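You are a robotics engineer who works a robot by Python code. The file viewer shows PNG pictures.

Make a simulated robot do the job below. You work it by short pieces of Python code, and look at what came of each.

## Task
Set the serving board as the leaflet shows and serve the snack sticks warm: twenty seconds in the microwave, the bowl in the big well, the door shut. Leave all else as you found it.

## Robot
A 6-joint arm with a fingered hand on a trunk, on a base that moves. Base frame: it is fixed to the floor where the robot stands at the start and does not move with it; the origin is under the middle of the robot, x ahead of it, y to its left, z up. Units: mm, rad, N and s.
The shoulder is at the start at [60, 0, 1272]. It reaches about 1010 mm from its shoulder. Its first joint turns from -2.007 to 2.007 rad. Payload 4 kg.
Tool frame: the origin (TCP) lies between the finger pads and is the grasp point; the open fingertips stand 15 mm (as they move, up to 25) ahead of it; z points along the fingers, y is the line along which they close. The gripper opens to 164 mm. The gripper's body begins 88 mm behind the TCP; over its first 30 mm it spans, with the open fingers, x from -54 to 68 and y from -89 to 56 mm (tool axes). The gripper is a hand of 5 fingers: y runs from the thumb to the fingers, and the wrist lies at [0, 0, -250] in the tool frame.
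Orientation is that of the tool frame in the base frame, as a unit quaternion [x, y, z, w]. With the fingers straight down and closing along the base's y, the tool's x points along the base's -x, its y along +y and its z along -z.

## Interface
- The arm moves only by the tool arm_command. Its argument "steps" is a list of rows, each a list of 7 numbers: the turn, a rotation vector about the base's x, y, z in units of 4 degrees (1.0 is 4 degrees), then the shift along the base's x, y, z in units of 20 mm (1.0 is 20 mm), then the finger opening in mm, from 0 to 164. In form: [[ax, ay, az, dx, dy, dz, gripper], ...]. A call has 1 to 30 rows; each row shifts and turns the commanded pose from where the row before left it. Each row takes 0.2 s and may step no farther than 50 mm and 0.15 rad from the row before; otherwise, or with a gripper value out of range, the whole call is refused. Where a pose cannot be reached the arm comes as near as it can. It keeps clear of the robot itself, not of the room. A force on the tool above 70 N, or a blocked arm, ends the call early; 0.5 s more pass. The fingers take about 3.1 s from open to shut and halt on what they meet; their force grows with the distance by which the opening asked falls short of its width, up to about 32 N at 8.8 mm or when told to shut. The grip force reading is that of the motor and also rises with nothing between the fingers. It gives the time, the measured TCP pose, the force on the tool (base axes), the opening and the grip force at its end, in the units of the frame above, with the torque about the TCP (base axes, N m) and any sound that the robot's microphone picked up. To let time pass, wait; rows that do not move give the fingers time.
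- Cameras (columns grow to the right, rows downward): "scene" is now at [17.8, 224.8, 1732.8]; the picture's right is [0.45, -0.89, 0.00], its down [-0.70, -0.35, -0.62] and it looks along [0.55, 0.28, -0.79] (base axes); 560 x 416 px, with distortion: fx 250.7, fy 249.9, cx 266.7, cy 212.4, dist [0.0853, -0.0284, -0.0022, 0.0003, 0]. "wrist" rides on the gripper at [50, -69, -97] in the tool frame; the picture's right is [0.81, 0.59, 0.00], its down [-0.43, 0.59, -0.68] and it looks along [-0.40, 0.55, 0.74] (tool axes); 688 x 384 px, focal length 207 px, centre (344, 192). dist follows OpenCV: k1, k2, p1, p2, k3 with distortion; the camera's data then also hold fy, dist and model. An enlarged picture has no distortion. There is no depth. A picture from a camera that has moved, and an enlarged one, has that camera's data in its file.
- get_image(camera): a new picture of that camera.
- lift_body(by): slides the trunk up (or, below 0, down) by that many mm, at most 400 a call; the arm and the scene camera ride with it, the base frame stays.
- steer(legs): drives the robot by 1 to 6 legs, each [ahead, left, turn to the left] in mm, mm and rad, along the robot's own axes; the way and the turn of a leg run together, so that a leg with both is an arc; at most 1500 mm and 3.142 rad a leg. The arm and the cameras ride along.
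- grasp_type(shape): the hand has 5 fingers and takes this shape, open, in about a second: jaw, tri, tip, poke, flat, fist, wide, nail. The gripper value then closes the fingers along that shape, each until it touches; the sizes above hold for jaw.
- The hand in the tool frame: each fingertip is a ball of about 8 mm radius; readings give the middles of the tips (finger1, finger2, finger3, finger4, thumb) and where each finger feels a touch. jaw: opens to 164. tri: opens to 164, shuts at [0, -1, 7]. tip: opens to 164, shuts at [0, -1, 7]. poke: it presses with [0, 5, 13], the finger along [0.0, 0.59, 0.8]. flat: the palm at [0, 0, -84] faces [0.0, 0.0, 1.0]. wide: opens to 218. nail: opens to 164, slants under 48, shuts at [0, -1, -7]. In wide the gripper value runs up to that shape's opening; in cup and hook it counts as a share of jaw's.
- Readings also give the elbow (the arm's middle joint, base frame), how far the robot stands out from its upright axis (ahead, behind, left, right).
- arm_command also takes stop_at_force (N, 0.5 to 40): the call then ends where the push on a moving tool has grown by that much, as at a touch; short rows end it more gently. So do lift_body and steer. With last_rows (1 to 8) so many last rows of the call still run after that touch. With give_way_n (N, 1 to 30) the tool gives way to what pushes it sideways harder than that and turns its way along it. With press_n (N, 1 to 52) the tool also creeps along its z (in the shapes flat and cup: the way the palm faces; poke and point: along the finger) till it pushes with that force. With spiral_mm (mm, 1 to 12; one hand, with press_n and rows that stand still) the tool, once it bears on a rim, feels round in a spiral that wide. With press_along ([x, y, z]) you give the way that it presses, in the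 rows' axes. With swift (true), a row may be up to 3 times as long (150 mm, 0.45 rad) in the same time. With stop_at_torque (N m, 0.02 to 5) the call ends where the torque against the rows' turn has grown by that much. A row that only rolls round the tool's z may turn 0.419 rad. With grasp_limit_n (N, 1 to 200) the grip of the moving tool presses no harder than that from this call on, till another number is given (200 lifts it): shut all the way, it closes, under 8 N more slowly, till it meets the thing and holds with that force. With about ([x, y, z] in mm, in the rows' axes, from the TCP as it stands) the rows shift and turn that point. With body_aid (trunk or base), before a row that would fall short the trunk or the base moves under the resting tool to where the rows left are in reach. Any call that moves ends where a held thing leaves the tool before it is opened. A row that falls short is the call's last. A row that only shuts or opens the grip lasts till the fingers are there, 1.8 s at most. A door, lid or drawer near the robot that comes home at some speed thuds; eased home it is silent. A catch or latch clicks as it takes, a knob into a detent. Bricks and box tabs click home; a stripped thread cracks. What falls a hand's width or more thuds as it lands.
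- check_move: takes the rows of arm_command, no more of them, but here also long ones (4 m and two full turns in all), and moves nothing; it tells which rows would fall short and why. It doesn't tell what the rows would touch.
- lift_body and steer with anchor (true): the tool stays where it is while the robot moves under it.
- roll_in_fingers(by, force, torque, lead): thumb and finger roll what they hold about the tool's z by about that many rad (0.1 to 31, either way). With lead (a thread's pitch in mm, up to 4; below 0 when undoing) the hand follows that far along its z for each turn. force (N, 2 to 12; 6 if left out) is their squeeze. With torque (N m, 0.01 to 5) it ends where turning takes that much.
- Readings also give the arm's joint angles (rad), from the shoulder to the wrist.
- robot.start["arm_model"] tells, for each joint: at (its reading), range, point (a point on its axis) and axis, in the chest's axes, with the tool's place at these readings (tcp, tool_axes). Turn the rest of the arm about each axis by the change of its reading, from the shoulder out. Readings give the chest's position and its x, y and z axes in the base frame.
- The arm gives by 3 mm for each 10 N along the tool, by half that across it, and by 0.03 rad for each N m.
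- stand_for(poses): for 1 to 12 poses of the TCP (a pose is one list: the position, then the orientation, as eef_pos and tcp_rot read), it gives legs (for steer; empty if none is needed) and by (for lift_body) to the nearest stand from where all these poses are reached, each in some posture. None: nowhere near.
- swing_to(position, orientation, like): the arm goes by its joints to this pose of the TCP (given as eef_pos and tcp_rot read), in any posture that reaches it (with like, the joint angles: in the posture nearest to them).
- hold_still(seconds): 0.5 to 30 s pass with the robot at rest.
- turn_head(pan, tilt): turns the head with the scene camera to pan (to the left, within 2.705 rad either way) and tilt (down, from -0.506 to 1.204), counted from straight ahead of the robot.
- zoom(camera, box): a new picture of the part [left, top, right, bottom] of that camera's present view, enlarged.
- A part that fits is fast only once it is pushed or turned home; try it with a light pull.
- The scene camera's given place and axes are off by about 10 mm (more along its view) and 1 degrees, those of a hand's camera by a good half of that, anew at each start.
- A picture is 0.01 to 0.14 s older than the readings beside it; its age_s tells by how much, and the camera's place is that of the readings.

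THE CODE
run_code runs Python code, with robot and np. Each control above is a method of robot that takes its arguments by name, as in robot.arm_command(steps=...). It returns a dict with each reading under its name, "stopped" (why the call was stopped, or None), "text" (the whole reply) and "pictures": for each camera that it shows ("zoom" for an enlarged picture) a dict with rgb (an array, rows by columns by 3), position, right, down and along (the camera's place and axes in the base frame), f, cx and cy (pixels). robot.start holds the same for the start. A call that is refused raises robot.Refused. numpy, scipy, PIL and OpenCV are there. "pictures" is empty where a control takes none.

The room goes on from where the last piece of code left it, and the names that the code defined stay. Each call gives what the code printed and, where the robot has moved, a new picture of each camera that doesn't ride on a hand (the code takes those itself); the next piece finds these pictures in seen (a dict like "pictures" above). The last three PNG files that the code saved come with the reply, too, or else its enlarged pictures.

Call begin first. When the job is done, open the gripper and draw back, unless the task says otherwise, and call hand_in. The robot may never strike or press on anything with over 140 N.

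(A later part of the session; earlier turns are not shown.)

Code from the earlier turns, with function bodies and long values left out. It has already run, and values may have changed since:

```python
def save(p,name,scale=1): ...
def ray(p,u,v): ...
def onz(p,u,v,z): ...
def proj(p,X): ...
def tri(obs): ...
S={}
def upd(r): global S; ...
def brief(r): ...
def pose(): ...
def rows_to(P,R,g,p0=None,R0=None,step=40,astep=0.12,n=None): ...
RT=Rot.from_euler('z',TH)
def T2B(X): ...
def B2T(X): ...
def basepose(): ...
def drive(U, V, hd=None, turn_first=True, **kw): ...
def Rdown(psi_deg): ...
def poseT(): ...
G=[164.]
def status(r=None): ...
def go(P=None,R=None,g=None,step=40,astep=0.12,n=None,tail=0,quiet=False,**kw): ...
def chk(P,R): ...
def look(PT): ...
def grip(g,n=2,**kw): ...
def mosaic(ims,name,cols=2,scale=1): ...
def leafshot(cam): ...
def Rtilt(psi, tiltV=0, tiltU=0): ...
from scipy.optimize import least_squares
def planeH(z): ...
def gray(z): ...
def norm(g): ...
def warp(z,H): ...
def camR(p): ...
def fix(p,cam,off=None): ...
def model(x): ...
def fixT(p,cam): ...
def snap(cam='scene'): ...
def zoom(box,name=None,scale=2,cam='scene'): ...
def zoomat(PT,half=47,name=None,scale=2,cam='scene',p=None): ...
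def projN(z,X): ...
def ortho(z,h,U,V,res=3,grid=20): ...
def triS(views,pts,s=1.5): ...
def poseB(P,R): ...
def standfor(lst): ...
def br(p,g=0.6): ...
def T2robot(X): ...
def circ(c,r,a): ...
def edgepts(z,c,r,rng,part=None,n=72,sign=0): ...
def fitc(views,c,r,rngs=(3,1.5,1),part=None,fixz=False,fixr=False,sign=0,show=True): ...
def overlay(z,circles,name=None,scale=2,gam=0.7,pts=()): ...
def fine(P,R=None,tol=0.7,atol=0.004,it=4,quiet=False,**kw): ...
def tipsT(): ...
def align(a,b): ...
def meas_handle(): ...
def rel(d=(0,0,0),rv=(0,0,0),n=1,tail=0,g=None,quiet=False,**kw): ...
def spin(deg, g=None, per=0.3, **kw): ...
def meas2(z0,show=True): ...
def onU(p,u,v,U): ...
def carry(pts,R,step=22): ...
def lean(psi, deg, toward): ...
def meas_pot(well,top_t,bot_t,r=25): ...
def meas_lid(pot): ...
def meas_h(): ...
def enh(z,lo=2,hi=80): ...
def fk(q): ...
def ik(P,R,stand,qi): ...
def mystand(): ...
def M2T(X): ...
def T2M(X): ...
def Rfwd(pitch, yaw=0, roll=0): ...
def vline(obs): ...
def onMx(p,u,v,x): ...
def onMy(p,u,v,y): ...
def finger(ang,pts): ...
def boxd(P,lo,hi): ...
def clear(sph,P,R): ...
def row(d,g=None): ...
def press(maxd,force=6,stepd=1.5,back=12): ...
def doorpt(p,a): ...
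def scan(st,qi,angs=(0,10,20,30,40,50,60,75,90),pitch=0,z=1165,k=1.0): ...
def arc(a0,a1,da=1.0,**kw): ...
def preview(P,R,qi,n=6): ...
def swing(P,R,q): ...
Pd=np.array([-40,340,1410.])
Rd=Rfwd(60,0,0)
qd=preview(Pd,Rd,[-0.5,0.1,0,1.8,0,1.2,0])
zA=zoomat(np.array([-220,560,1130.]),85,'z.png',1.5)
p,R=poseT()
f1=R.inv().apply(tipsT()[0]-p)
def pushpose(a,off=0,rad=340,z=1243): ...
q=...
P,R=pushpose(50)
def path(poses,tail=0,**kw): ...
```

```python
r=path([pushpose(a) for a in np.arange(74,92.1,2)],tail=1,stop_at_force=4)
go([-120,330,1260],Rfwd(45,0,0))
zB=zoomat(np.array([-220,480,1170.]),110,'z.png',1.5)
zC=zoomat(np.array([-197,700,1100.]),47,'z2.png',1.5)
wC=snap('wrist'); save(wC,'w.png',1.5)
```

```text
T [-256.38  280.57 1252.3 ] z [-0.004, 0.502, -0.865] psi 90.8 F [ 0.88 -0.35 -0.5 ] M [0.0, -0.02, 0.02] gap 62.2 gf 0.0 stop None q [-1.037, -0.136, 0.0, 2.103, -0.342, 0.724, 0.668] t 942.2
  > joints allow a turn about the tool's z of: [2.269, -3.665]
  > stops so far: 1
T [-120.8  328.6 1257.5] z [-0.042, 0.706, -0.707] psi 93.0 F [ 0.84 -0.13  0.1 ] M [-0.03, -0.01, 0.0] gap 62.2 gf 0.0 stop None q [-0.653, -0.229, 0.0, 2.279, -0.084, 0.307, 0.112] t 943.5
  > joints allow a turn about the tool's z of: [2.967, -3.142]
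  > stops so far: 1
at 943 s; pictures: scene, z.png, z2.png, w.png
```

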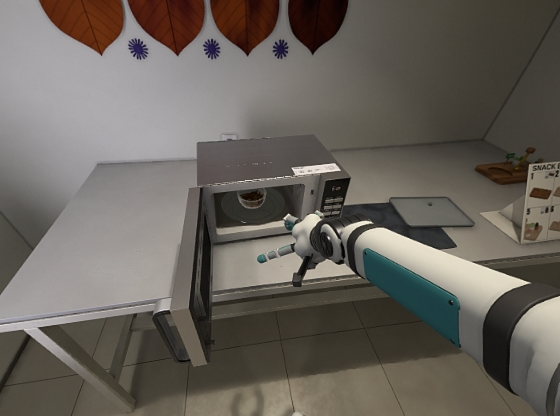

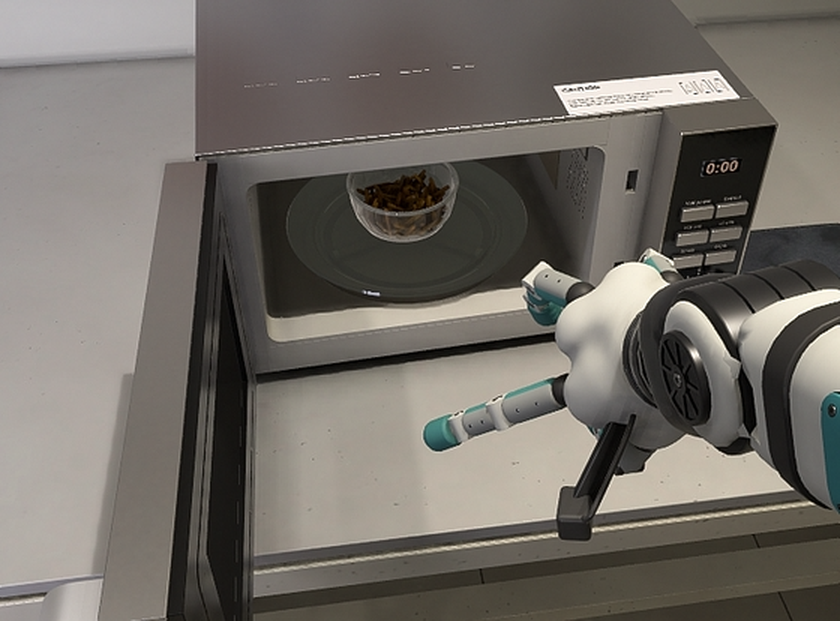

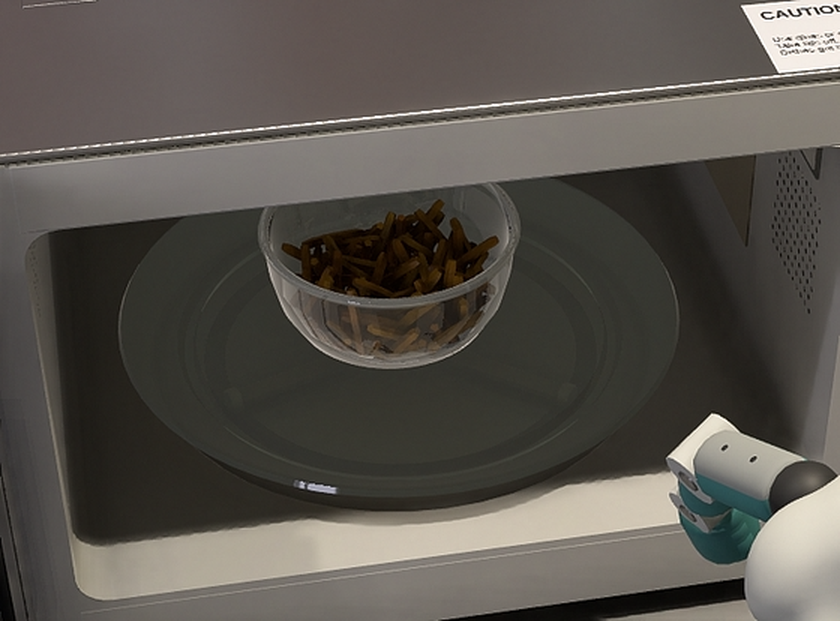

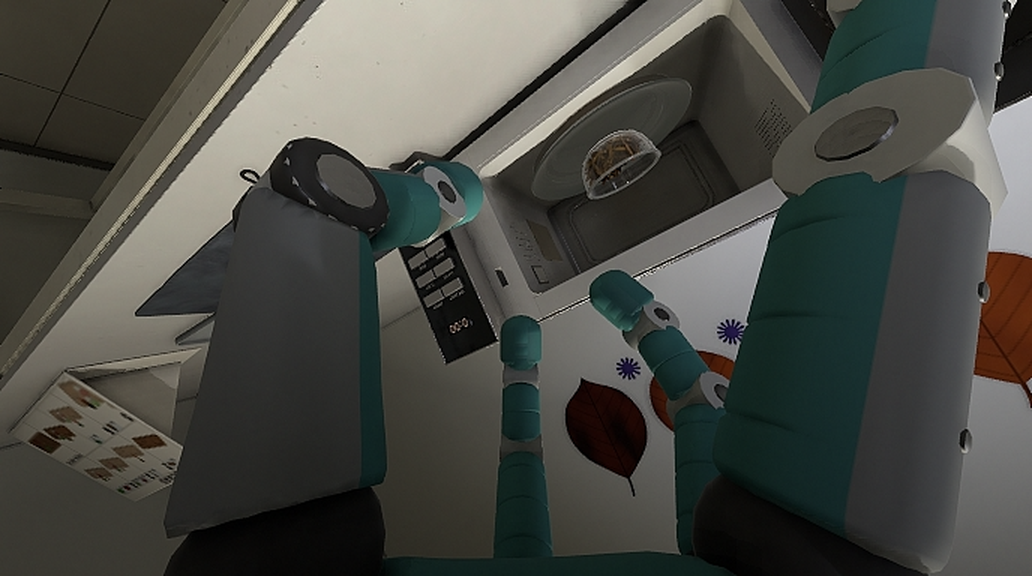

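```python
grip(40,n=1)
go([-150,440,1210],Rfwd(37,0,0),quiet=True)
r=upd(robot.lift_body(by=-180,anchor=True)); print(mystand())
look([-197,700,1100])
zD=zoomat(np.array([-197,680,1130.]),60,None)
zE=zoomat(np.array([-197,720,1100.]),25,'z2.png',1.5)
go([-150,520,1200],Rfwd(37,0,0))
wD=snap('wrist'); wE=zoomat(np.array([-197,720,1100.]),70,'w2.png',1.5,'wrist',wD)
save(zD,'z.png',1.5)
```

```text
(np.float64(-108.50109128649264), np.float64(-234.37272279350296), -0.5617963267948967, 1056.7)
T [-150.35  521.32 1201.4 ] z [-0.038, 0.797, -0.603] psi 93.1 F [-0.48  0.14  0.5 ] M [0.03, -0.01, 0.0] gap 40.4 gf 0.0 stop None q [-0.679, 0.183, 0.0, 1.592, -0.136, 0.45, 0.164] t 953.2
  > joints allow a turn about the tool's z of: [2.793, -3.142]
  > stops so far: 1
at 953 s; pictures: scene, z2.png, w2.png, z.png
```

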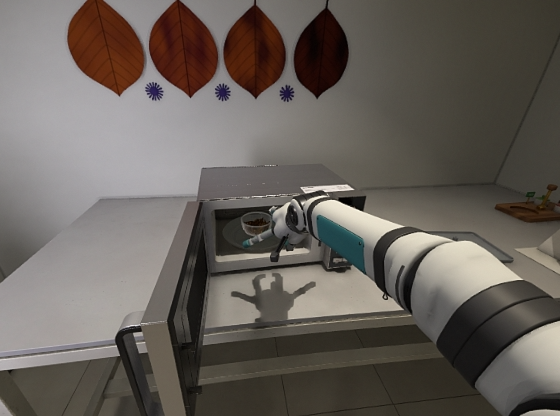

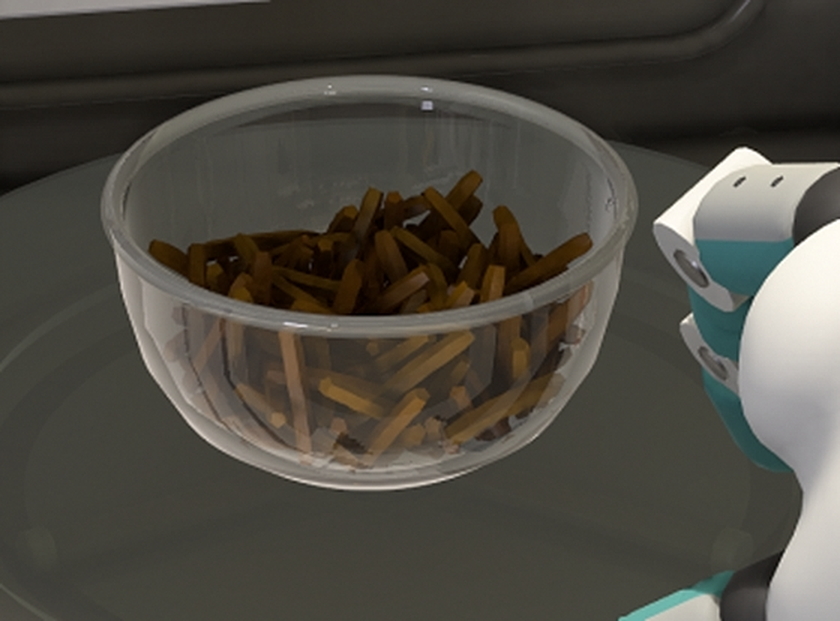

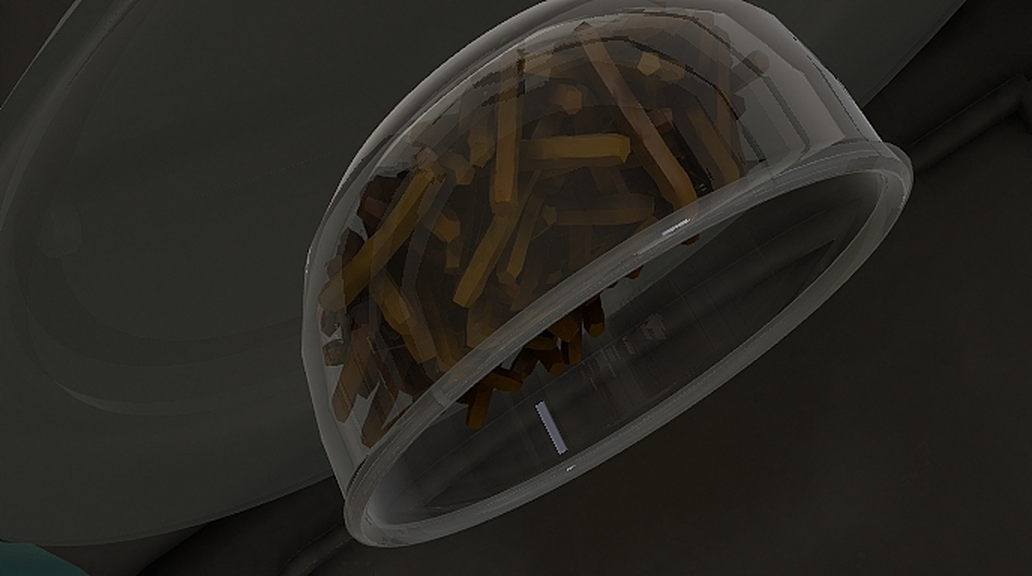

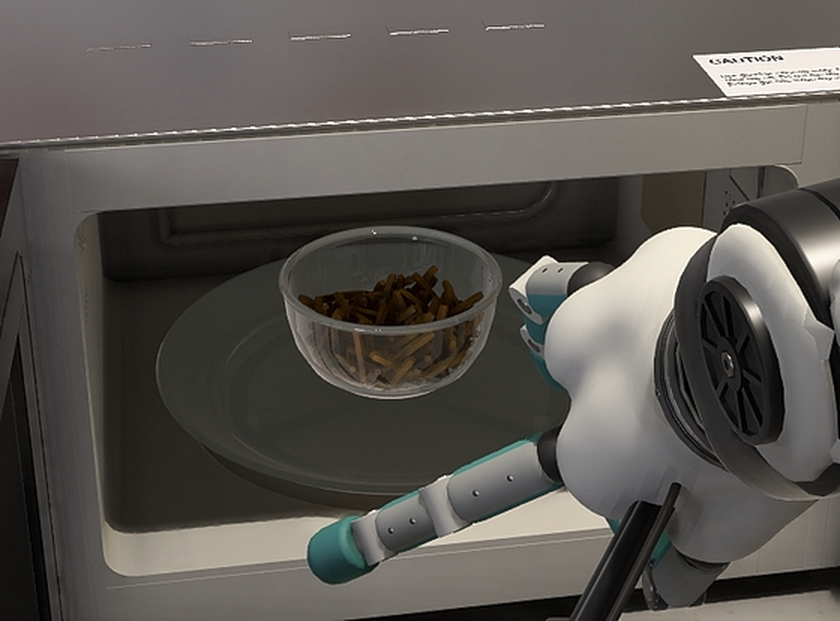

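```python
obs=[(zE,[(102,215),(637,205),(370,75),(200,111),(560,118),(340,335),(180,298),(540,298)]),(wE,[(345,515),(912,180),(400,547),(600,468),(800,335),(600,258)]),(zC,[(258,236),(520,226),(380,308)])]
def res(x):
    o=[]
    for z,ps in obs:
        uv=projN(z,circ(x[:3],x[3],np.linspace(0,2*np.pi,2000)))
        for p in ps: o.append(np.min(np.linalg.norm(uv-np.array(p)/1.5,axis=1))/z['f']*np.linalg.norm(z['position']-x[:3]))
    return np.array(o)
s=least_squares(res,[-197,730,1115,60]); print(s.x,s.fun)
cB,rB=s.x[:3],s.x[3]
print(T2M(cB))
a=overlay(zE,[(cB,rB)],None,1); b=overlay(wE,[(cB,rB)],None,1)
mosaic([a,b],'m.png',2,1)
for nm,z,uv in [('top L',zD,(130,209)),('top R',zD,(700,170)),('bot L',zD,(150,575)),('left',zD,(88,400)),('top',zC,(400,195)),('bot',zC,(400,568)),('left',zC,(50,430)),('right',zB,(596,210))]:
    print(nm,onMy(z,uv[0]/1.5,uv[1]/1.5,40))
# turntable rim and bowl foot
for nm,z,uv in [('foot',zE,(360,489)),('foot',zC,(395,368))]:
    for zz in (1050,1055,1060,1065): 
        P=onz(z,uv[0]/1.5,uv[1]/1.5,zz); print(nm,zz,np.linalg.norm(P[:2]-cB[:2]))
```

```text
[-206.12  736.88 1120.11   60.79] [0.18 0.41 1.01 0.46 0.58 0.84 0.34 0.91 0.18 1.21 0.34 1.68 2.78 2.83
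 0.15 0.06 0.38]
[ 194.02  184.98 1120.11]
top L [  60.29   40.   1240.36]
top R [ 314.02   40.   1240.18]
bot L [  55.88   40.   1047.48]
left [  35.1    40.   1147.32]
top [ 177.27   40.   1239.64]
bot [ 172.9    40.   1043.66]
left [  34.82   40.   1145.63]
right [ 360.18   40.   1166.19]
foot 1050 11.530115015440579
foot 1055 19.415701055345483
foot 1060 27.388461704177946
foot 1065 35.389528301763285
foot 1050 15.86353468847278
foot 1055 22.03544111064953
foot 1060 28.208974395628896
foot 1065 34.383258242193996
at 953 s; pictures: m.png
```

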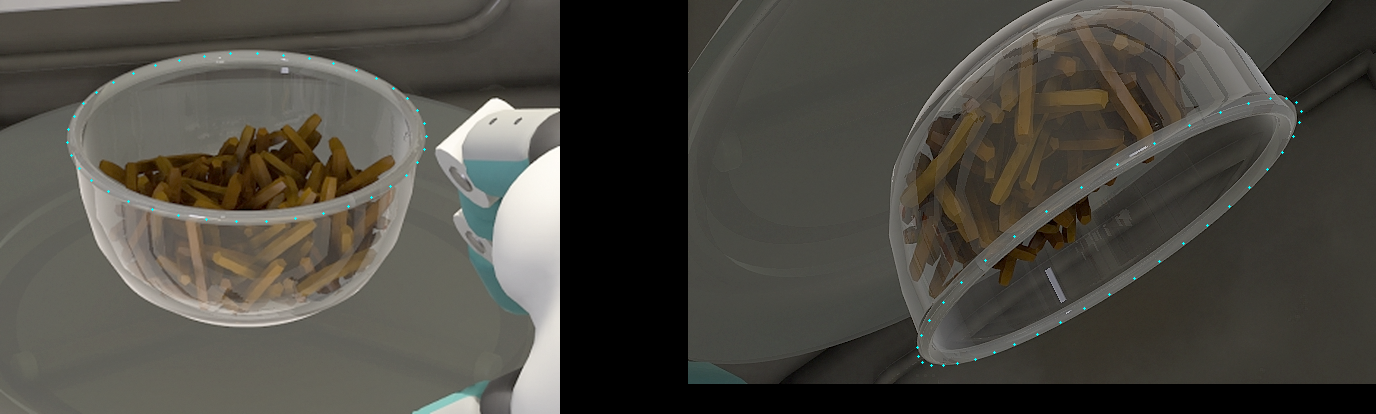

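```python
obs=[(zC,[(119,325),(680,315),(400,497),(200,450),(600,443),(160,240),(630,222)]),(zD,[(156,365),(200,297),(240,462),(400,494)]),(wC,[(532,190),(691,92),(660,75),(560,140)]),(zA,[(572,230),(540,292),(290,185)])]
def res(x):
    o=[]
    for z,ps in obs:
        uv=projN(z,circ(x[:3],x[3],np.linspace(0,2*np.pi,3000)))
        for p in ps: o.append(np.min(np.linalg.norm(uv-np.array(p)/1.5,axis=1))/z['f']*np.linalg.norm(z['position']-x[:3]))
    return np.array(o)
s=least_squares(res,[-206,737,1072,135],loss='soft_l1'); print(s.x,s.fun)
cT,rT_=s.x[:3],s.x[3]
a=overlay(wD,[(cT,rT_),(cB,rB)],'w.png',1.5)
go([-150,470,1190],Rfwd(37,0,0),quiet=True)
r=upd(robot.grasp_type(shape='tip'))
for g in [60,12]:
    r=grip(g,n=2); p,R=poseT(); print(g,S['opening'] if 'opening' in S else '',R.inv().apply(tipsT()-p).round(1).tolist())
z=zoomat(np.array([-160,420,1220.]),75,'z.png',1.5)
```

```text
[-201.29  741.86 1068.4   134.1 ] [0.08 0.12 0.58 0.16 0.23 0.29 1.19 0.33 1.05 0.77 0.8  1.21 0.8  5.66
 3.13 0.15 2.29 3.6 ]
60  [[112.9, -35.9, -10.7], [22.1, 30.9, 5.6], [-21.4, 30.5, 6.9], [-113.0, -36.8, -10.7], [-0.3, -38.4, 6.0]]
12  [[110.1, -36.2, -8.2], [6.7, 9.1, 4.9], [-7.2, 7.5, 4.9], [-111.0, -36.1, -9.6], [-0.2, -10.2, 4.0]]
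at 960 s; pictures: scene, w.png, z.png
```

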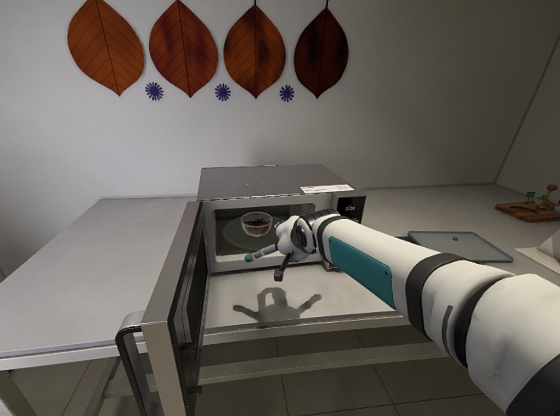

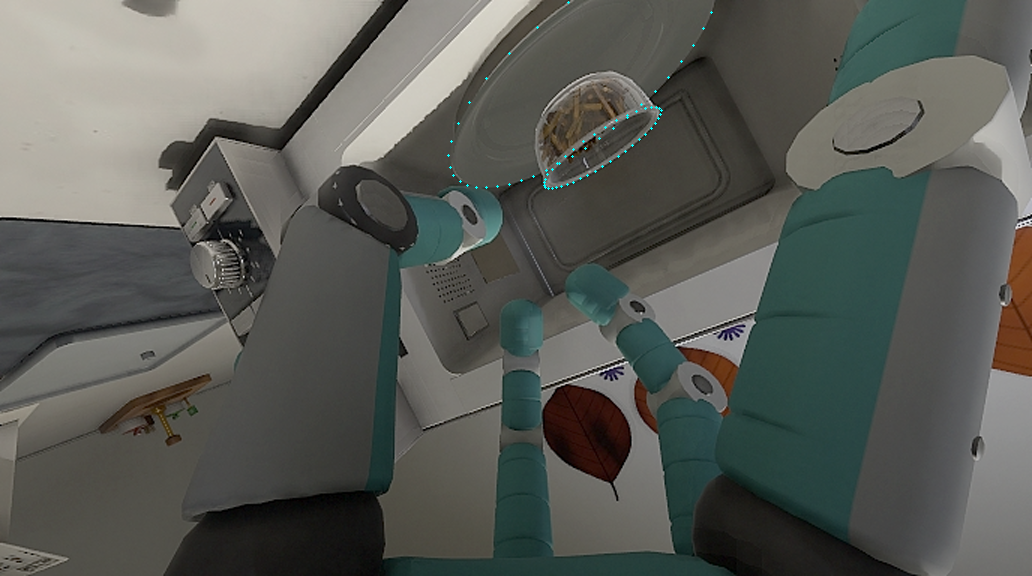

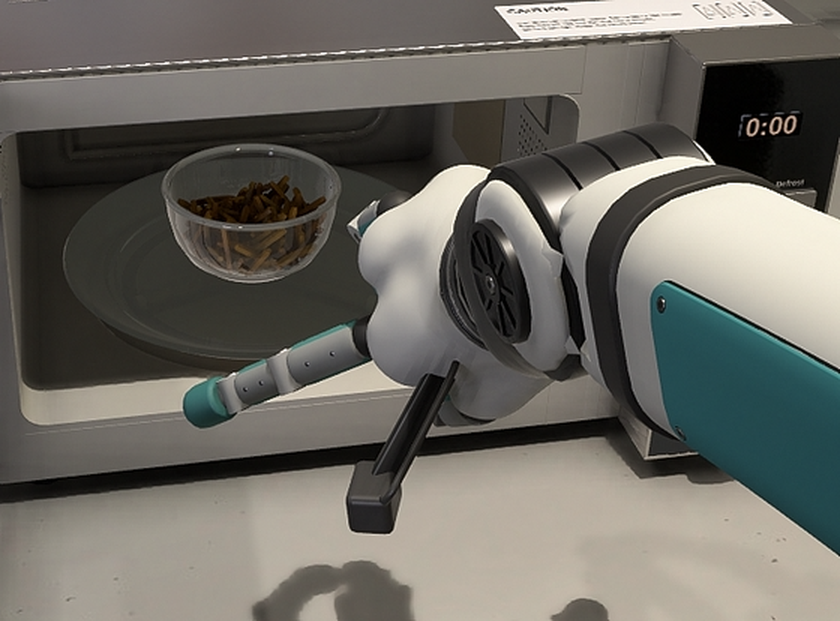

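```python
RD=Rfwd(37,0,0); PD=np.array([-150.35,521.32,1201.4])
for uv in [(385,207),(469,214)]:
    o,d=ray(wD,uv[0]/1.5,uv[1]/1.5); o=RD.inv().apply(o-PD); d=RD.inv().apply(d); print(o+d*(9-o[0])/d[0])
bM=T2M(cB)
def Mp(y,z,x=None): return M2T(np.array([bM[0] if x is None else x,y,z],float))
q=S['joint angles']
for P,R in [(Mp(20,1122),Rfwd(30)),(Mp(129,1118),Rfwd(30)),(Mp(129,1104),Rfwd(37)),(Mp(-60,1130),Rfwd(40)),(Mp(-130,1035),Rfwd(40))]:
    q,e,_=ik(P,R,mystand(),q); print(q,round(e,1))
go(Mp(20,1122),Rfwd(30),g=44,quiet=True)
fine(Mp(20,1122),Rfwd(30),it=2)
w1=snap('wrist'); overlay(w1,[(cB,rB)],'w.png',1.5)
w2=zoomat(cB-[0,0,15],95,None,1.5,'wrist',w1); overlay(w2,[(cB,rB)],'w2.png',1.5)
z=zoomat(np.array([-200,620,1140.]),60,'z.png',1.5)
```

```text
[  9.   -58.89 -41.52]
[  9.   -40.74 -17.41]
[-0.76  0.38  0.    1.6  -0.81  0.18  0.88] 0.0
[-0.74  0.71  0.    1.1  -0.36  0.31  0.41] 0.0
[-0.73  0.76  0.    0.98 -0.21  0.49  0.26] 0.0
[-0.78  0.19  0.    1.74 -0.36  0.37  0.44] 0.0
[-0.8   0.12  0.    2.09 -1.1   0.16  1.21] 0.0
T [-196.76  571.21 1123.1 ] z [-0.044, 0.865, -0.5] psi 92.8 F [0.54 0.28 0.2 ] M [0.02, 0.03, 0.01] gap 43.1 gf 0.1 stop None q [-0.756, 0.353, 0.0, 1.628, -0.843, 0.171, 0.911] t 962.8
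  > joints allow a turn about the tool's z of: [2.094, -3.84]
  > stops so far: 1
at 963 s; pictures: scene, w.png, w2.png, z.png
```

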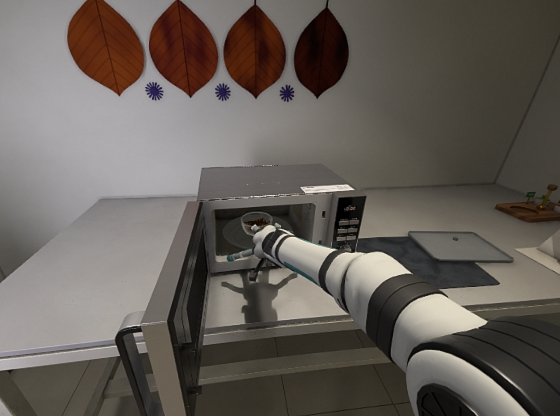

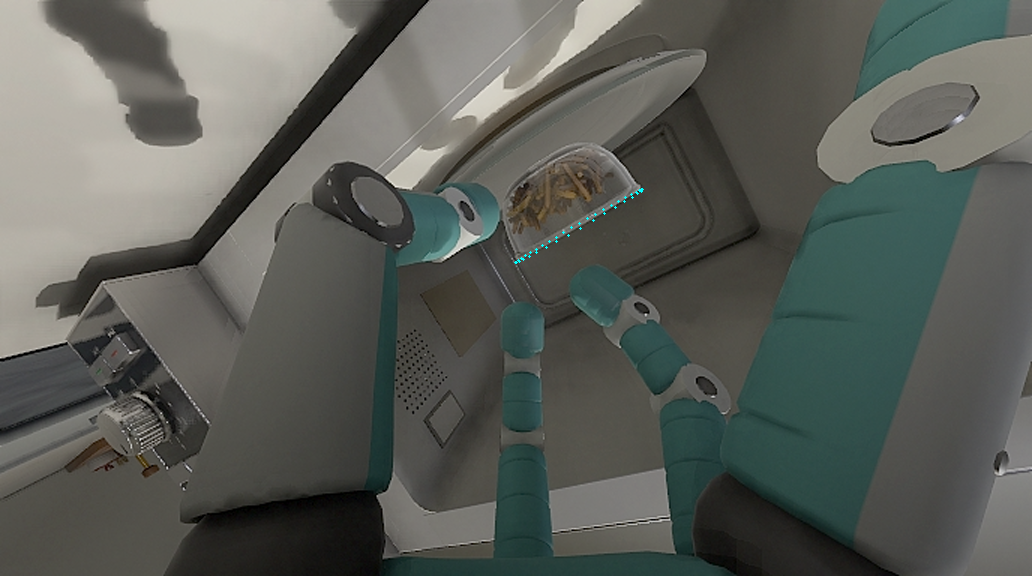

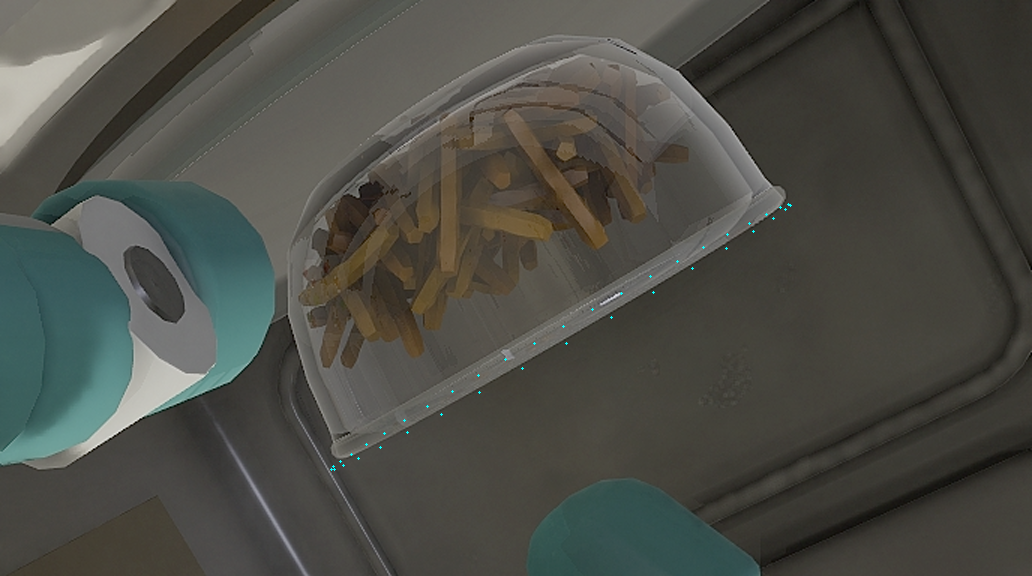

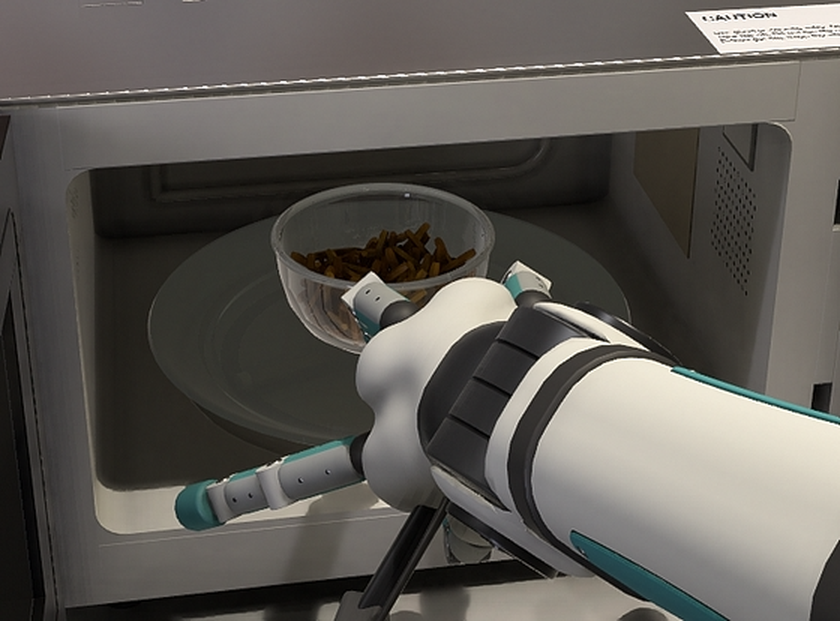

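```python
r=upd(robot.lift_body(by=-70,anchor=True)); print(mystand())
go(Mp(70,1119),Rfwd(30),step=12,stop_at_force=3)
fine(Mp(70,1119),Rfwd(30),it=1)
w3=snap('wrist'); w4=zoomat(cB-[0,0,15],130,'w2.png',1.5,'wrist',w3)
look([-200,660,1120])
z=zoomat(np.array([-200,660,1140.]),50,'z.png',1.5)
```

```text
(np.float64(-108.50109128649264), np.float64(-234.37272279350296), -0.5617963267948967, 984.6)
T [-200.62  622.06 1117.3 ] z [-0.044, 0.864, -0.501] psi 92.9 F [ 0.1 -0.3 -0.2] M [-0.01, -0.02, 0.04] gap 43.1 gf 0.1 stop None q [-0.742, 0.459, 0.0, 1.307, -0.347, 0.349, 0.396] t 967.1
  > joints allow a turn about the tool's z of: [2.618, -3.316]
  > stops so far: 1
T [-199.21  623.35 1119.4 ] z [-0.043, 0.865, -0.5] psi 92.6 F [ 0.75 -0.69 -0.6 ] M [0.02, 0.0, 0.01] gap 43.1 gf 0.0 stop None q [-0.742, 0.461, 0.0, 1.3, -0.337, 0.354, 0.387] t 967.6
  > joints allow a turn about the tool's z of: [2.618, -3.316]
  > stops so far: 1
at 969 s; pictures: scene, w2.png, z.png
```

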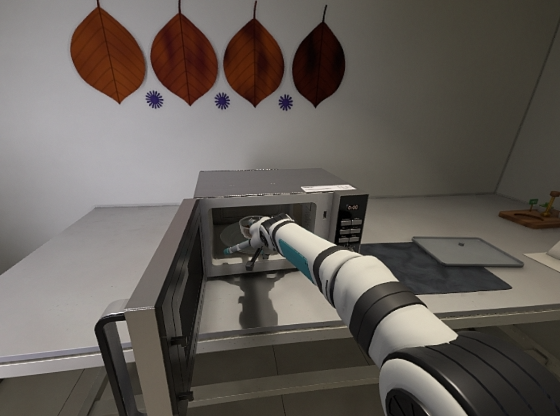

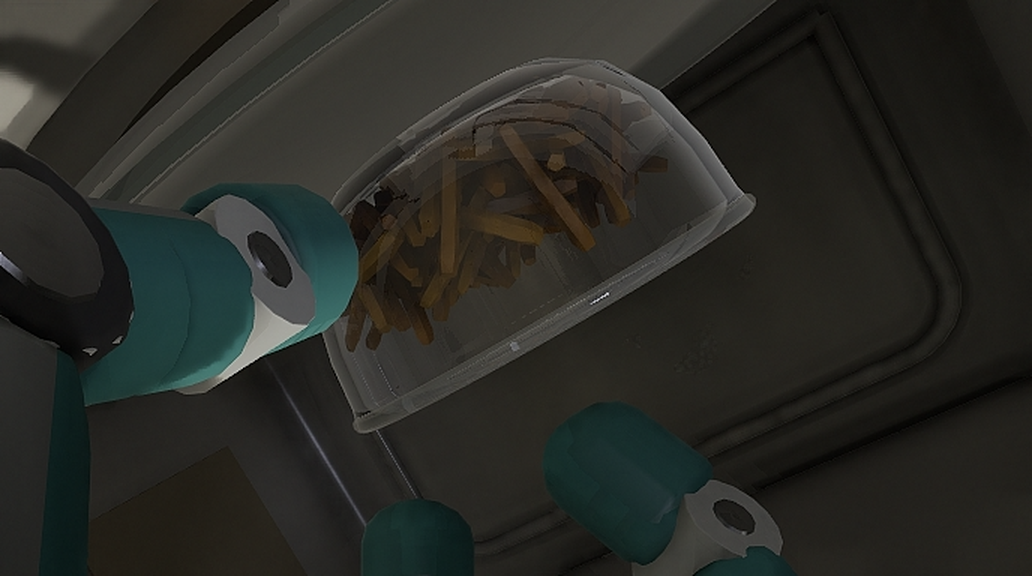

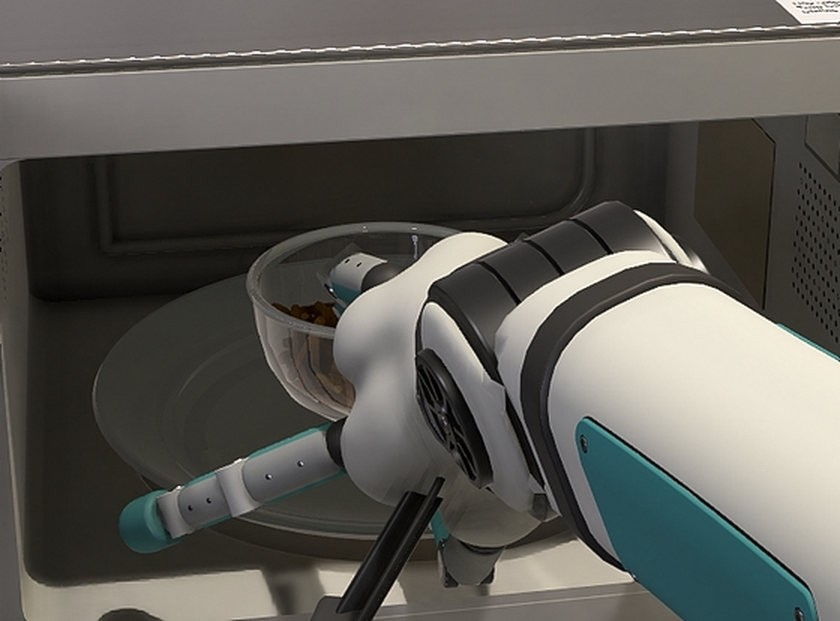

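```python
obs=[(w2,[(331,453),(786,193),(610,297),(508,354)]),(w4,[(353,428),(755,202),(600,298),(515,346)]),(wE,[(347,525),(912,178),(675,227),(570,468)])]
def res(x):
    o=[]
    for z,ps in obs:
        uv=projN(z,circ(x[:3],x[3],np.linspace(0,2*np.pi,4000)))
        sc=np.linalg.norm(z['position']-x[:3])/z['f']
        # ends of the long axis
        a=np.array(ps[0])/1.5; b=np.array(ps[1])/1.5; e=(b-a)/np.linalg.norm(b-a); t=uv@e
        o+=list((uv[t.argmin()]-a)*sc)+list((uv[t.argmax()]-b)*sc)
    return np.array(o)
s=least_squares(res,np.r_[cB,rB]); print(s.x,s.fun,T2M(s.x[:3]))
c2,r2=s.x[:3],s.x[3]
mosaic([overlay(v,[(c2,r2),(c2-[0,0,25],53),(c2-[0,0,54],32)],None,1) for v in (w2,w4,wE,zE)],'m.png',2,1)
```

```text
[-206.18  750.04 1117.23   62.16] [ 0.73 -0.2  -0.86 -0.47  1.31  0.82 -0.33  0.19  0.33  2.84 -0.83 -2.67] [ 194.66  198.12 1117.23]
at 969 s; pictures: m.png
```

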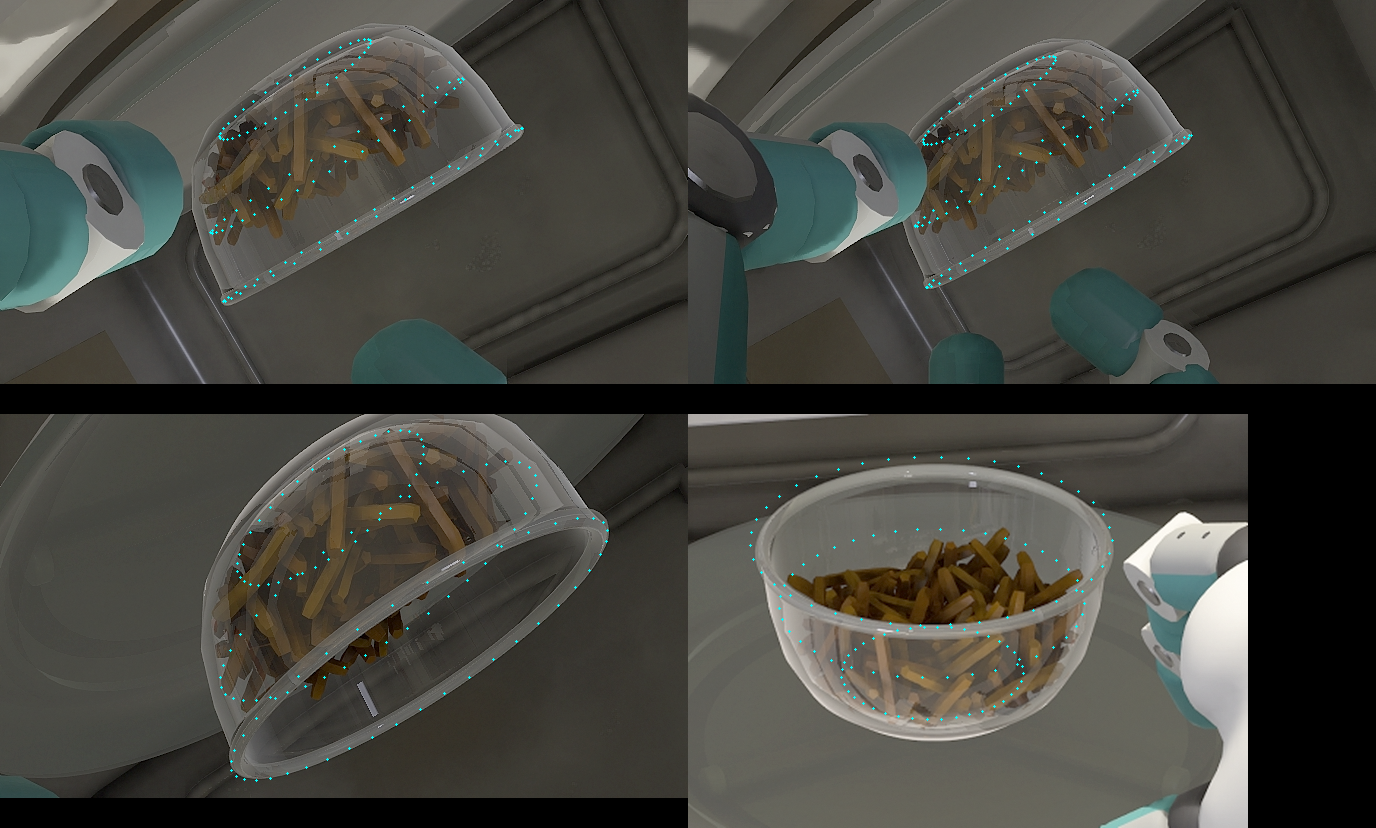

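```python
def ring(c,R,t=2.3):
    a=np.linspace(0,2*np.pi,360); P=[]
    for b in np.linspace(0,2*np.pi,12,endpoint=False): P.append(circ(c+[0,0,t*np.sin(b)],R-t+t*np.cos(b),a))
    return np.vstack(P)
# (view, pixel at scale 1.5, outward direction in the picture, weight)
ob=[(zE,(102,215),(-1,0),.6),(zE,(637,205),(1,0),.6),(zE,(370,75),(0,-1),.6),
    (wE,(344,515),(-1,0),1),(wE,(913,182),(1,0),1),(wE,(395,547),(0,1),1),(wE,(680,418),(.55,.835),1),
    (w2,(331,450),(-1,0),1),(w2,(786,195),(1,0),1),(w2,(560,338),(.49,.87),1),
    (w4,(352,425),(-1,0),1),(w4,(755,203),(1,0),1),(w4,(560,332),(.49,.87),1),
    (zC,(258,236),(-1,0),.4),(zC,(520,226),(1,0),.4)]
def res(x):
    P=ring(x[:3],x[3]); o=[]
    for z,p,e,wt in ob:
        uv=projN(z,P); e=np.array(e); sc=np.linalg.norm(z['position']-x[:3])/z['f']
        o.append(((uv@e).max()-((np.array(p)+.5)/1.5-.5)@e)*sc*wt)
    return np.array(o)
s=least_squares(res,np.r_[cB,rB],diff_step=1e-4); print(s.x,s.fun,T2M(s.x[:3]))
c2,r2=s.x[:3],s.x[3]
mosaic([overlay(v,[(c2,r2),(c2-[0,0,25],53),(c2-[0,0,55],35)],None,1) for v in (w2,w4,wE,zE)],'m.png',2,1)
```

```text
[-206.43  745.88 1116.64   61.61] [ 0.98 -0.29  0.77  0.45 -0.18 -0.07 -1.2   0.22 -0.61  0.01 -0.4   0.06
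  0.96  0.62 -0.26] [ 194.19  193.98 1116.64]
at 969 s; pictures: m.png
```

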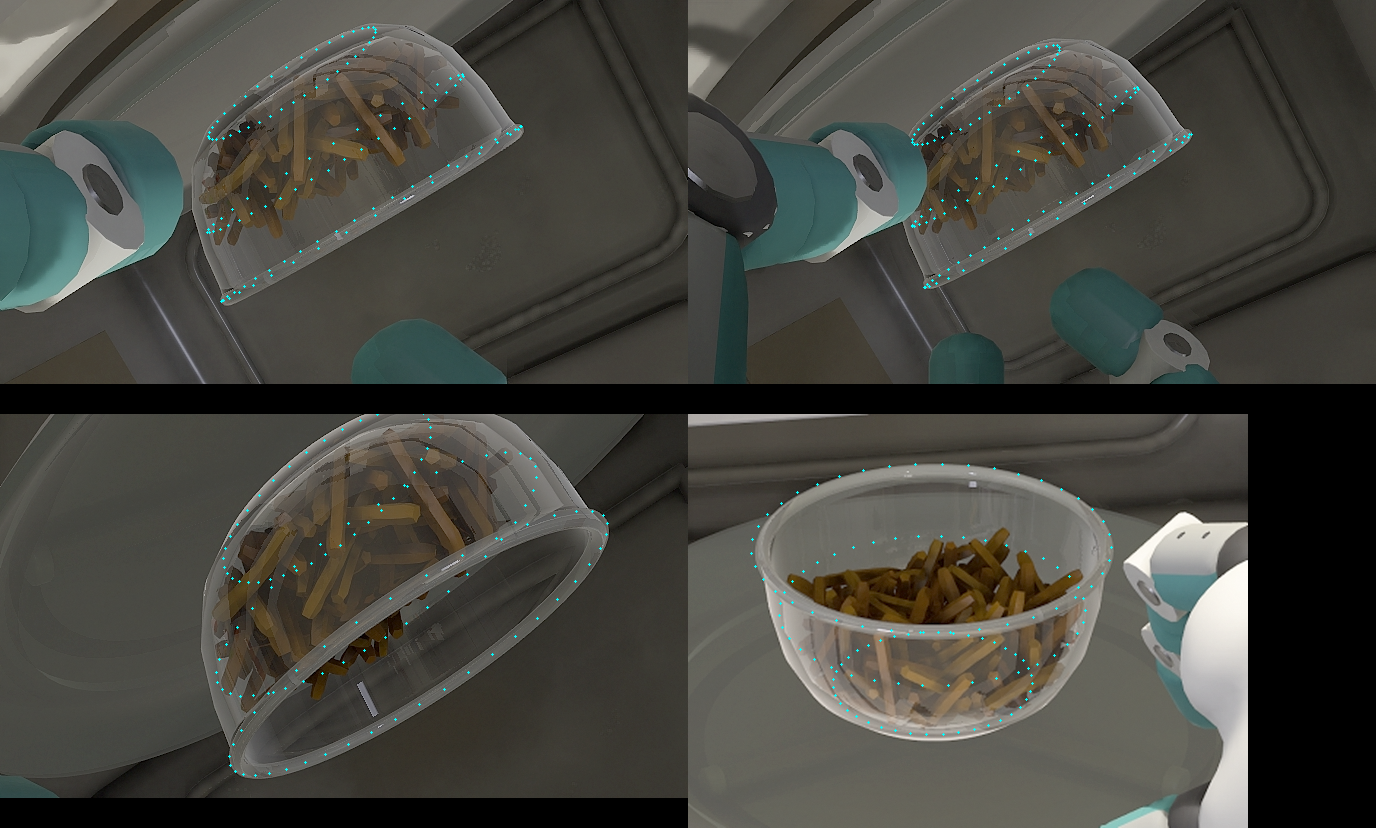

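```python
bM=T2M(c2)
r=go(Mp(134,1117),Rfwd(30),step=10,stop_at_force=2.5,tail=1)
print(T2M(poseT()[0]),T2M(tipsT()))
w5=zoomat(c2-[0,20,15],200,'w2.png',1.5,'wrist')
```

```text
T [-202.2   685.66 1116.6 ] z [-0.042, 0.867, -0.496] psi 93.1 F [0.02 0.14 0.5 ] M [-0.02, -0.0, 0.01] gap 43.1 gf 0.0 stop None q [-0.73, 0.677, 0.0, 0.972, -0.243, 0.454, 0.279] t 971.8
  > joints allow a turn about the tool's z of: [2.618, -3.316]
  > stops so far: 1
[ 195.26  133.62 1116.6 ] [[  82.27  106.35 1089.51]
 [ 178.65  150.49 1134.12]
 [ 212.25  152.12 1134.16]
 [ 306.27  107.13 1090.33]
 [ 195.22  124.74 1086.55]]
at 972 s; pictures: scene, w2.png
```

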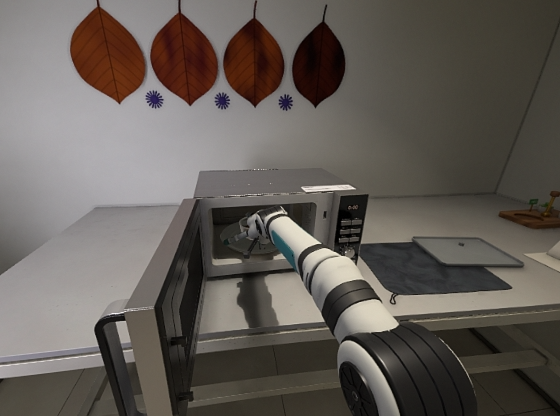

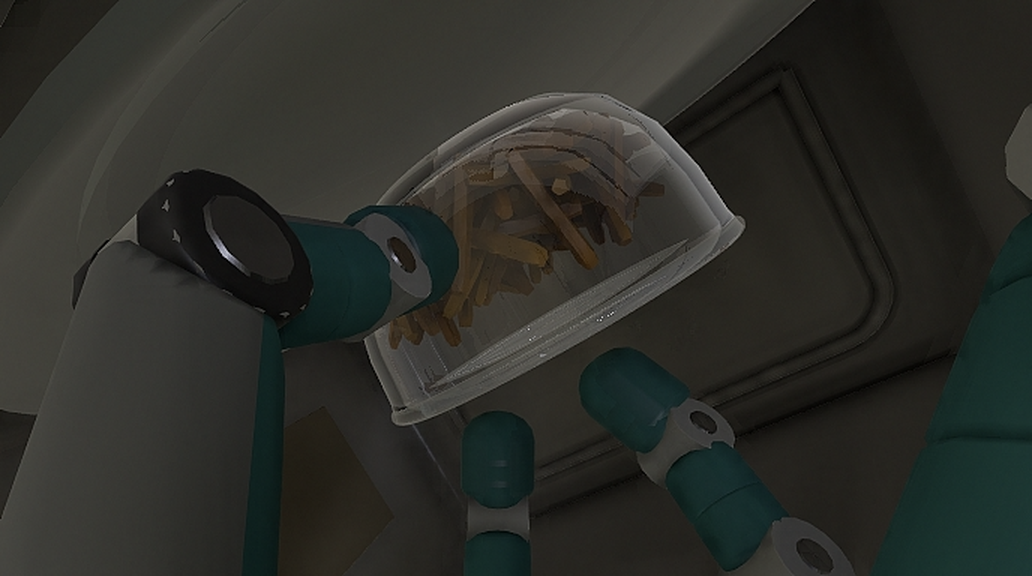

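```python
def touch(r=None):
    print([l for l in (r or S)['text'].split('\n') if l.startswith('touch')])
r=go(Mp(137,1111),Rfwd(35),g=36,n=4,stop_at_force=2.5,tail=1); touch(r)
if not r['stopped']:
    r=go(Mp(137,1102),Rfwd(38),g=28,n=4,stop_at_force=2.5,tail=2); touch(r)
print(T2M(poseT()[0]),T2M(tipsT()))
w6=zoomat(c2-[0,20,15],200,None,1.5,'wrist'); overlay(w6,[(c2,r2)],'w2.png',1.5)
r=upd(robot.hold_still(seconds=1.0)); print(r['text'])
```

```text
T [-202.82  691.04 1111.1 ] z [-0.039, 0.817, -0.575] psi 93.3 F [-0.57 -0.92 -0.6 ] M [-0.02, -0.01, 0.05] gap 36.1 gf 0.0 stop None q [-0.728, 0.752, 0.0, 0.812, -0.169, 0.628, 0.204] t 973.2
  > joints allow a turn about the tool's z of: [2.793, -3.142]
  > stops so far: 1
[]
T [-203.11  687.22 1102.3 ] z [-0.041, 0.787, -0.616] psi 92.5 F [ 0.5 -0.5  0.5] M [-0.04, -0.02, -0.01] gap 29.0 gf 0.1 stop None q [-0.726, 0.78, 0.0, 0.759, -0.141, 0.7, 0.185] t 974.7
  > mean force: [0.14, -0.12, -0.05]
  > joints allow a turn about the tool's z of: [2.793, -3.142]
  > stops so far: 1
[]
[ 194.43  135.23 1102.3 ] [[  81.43  105.29 1080.68]
 [ 181.53  150.61 1112.71]
 [ 207.13  151.37 1112.07]
 [ 306.82  104.02 1078.81]
 [ 194.11  125.86 1081.7 ]]
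clock: 975.7
eef_pos: [244.8, 673.5, 1102.3]
tcp_rot: [0.261, 0.86, 0.42, 0.125]
wrist_force: [0.0, -0.7, -0.1]
mean force: [0.14, 0.01, -0.14]
ft_torque: [0.01, 0.01, 0.02]
finger_gap: 29.0
grip_force: 0.1
shape: tip
fingertips: [[112.8, -36.1, -10.3], [13.0, 17.6, 5.7], [-12.6, 17.7, 6.7], [-112.6, -37.1, -10.1], [0.2, -22.0, 5.3]]
joint angles: [-0.726, 0.78, 0.0, 0.759, -0.141, 0.7, 0.185]
elbow: [-46.4, 146.7, 1208.7]
trunk travel left (down, up): [-513.0, 477.0]
robot x, y, heading: [-226.5, -124.1, 0.373]
stands out: [782.0, 324.0, 654.0, 308.0]
chest position: [-226.3, -119.1, 984.6]
chest axes: [[0.93, 0.3675, -0.0016], [-0.3675, 0.93, -0.0026], [0.0006, 0.003, 1.0]]
head pan, tilt: [0.429, 0.403]
stops so far: 1
at 976 s; pictures: scene, w2.png
```

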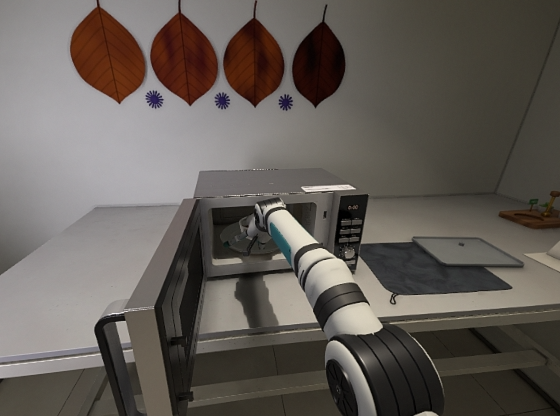

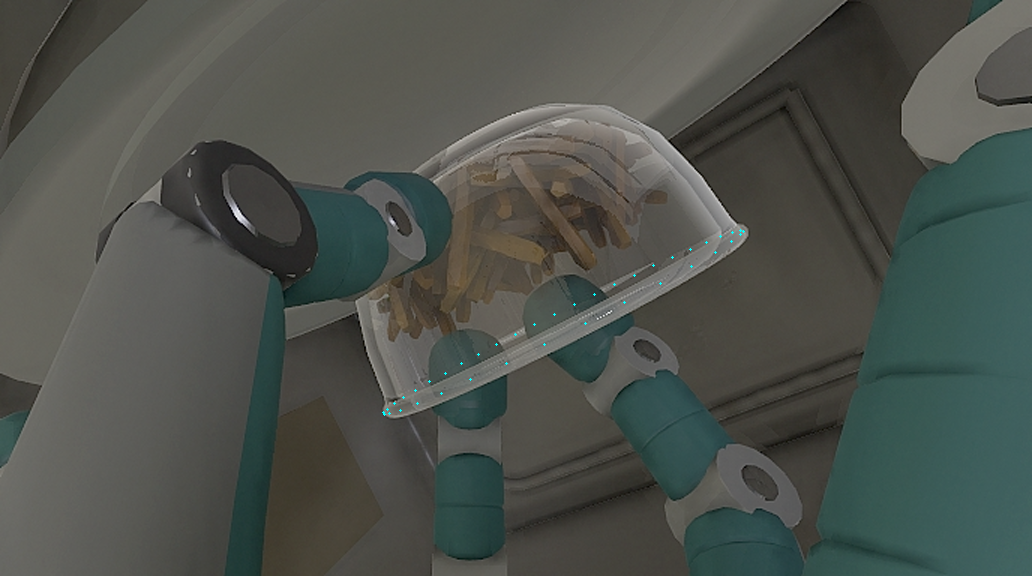

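```python
r=grip(0,n=4,grasp_limit_n=7); status(r)
p,R=poseT(); print(T2M(p),T2M(tipsT()))
w7=zoomat(c2-[0,20,15],200,None,1.5,'wrist'); overlay(w7,[(c2,r2),(c2-[0,0,55],35)],'w2.png',1.5)
```

```text
T [-202.71  687.02 1102.4 ] z [-0.041, 0.785, -0.618] psi 92.6 F [-0.72 -0.03  0.3 ] M [-0.09, -0.01, -0.01] gap 9.9 gf 6.9 stop None q [-0.726, 0.782, 0.0, 0.756, -0.14, 0.705, 0.183] t 978.3
  > mean force: [-0.03, -0.12, 0.07]
  > touch: [-, -, [-7.5, 10.3, -0.2], -, [-0.5, -9.5, 9.5]]
  > joints allow a turn about the tool's z of: [2.793, -3.142]
  > stops so far: 1
[ 194.82  135.01 1102.4 ] [[  99.58  119.13 1076.29]
 [ 189.36  143.68 1105.66]
 [ 201.07  145.42 1106.26]
 [ 290.17  117.78 1076.18]
 [ 194.66  130.78 1087.79]]
at 978 s; pictures: scene, w2.png
```

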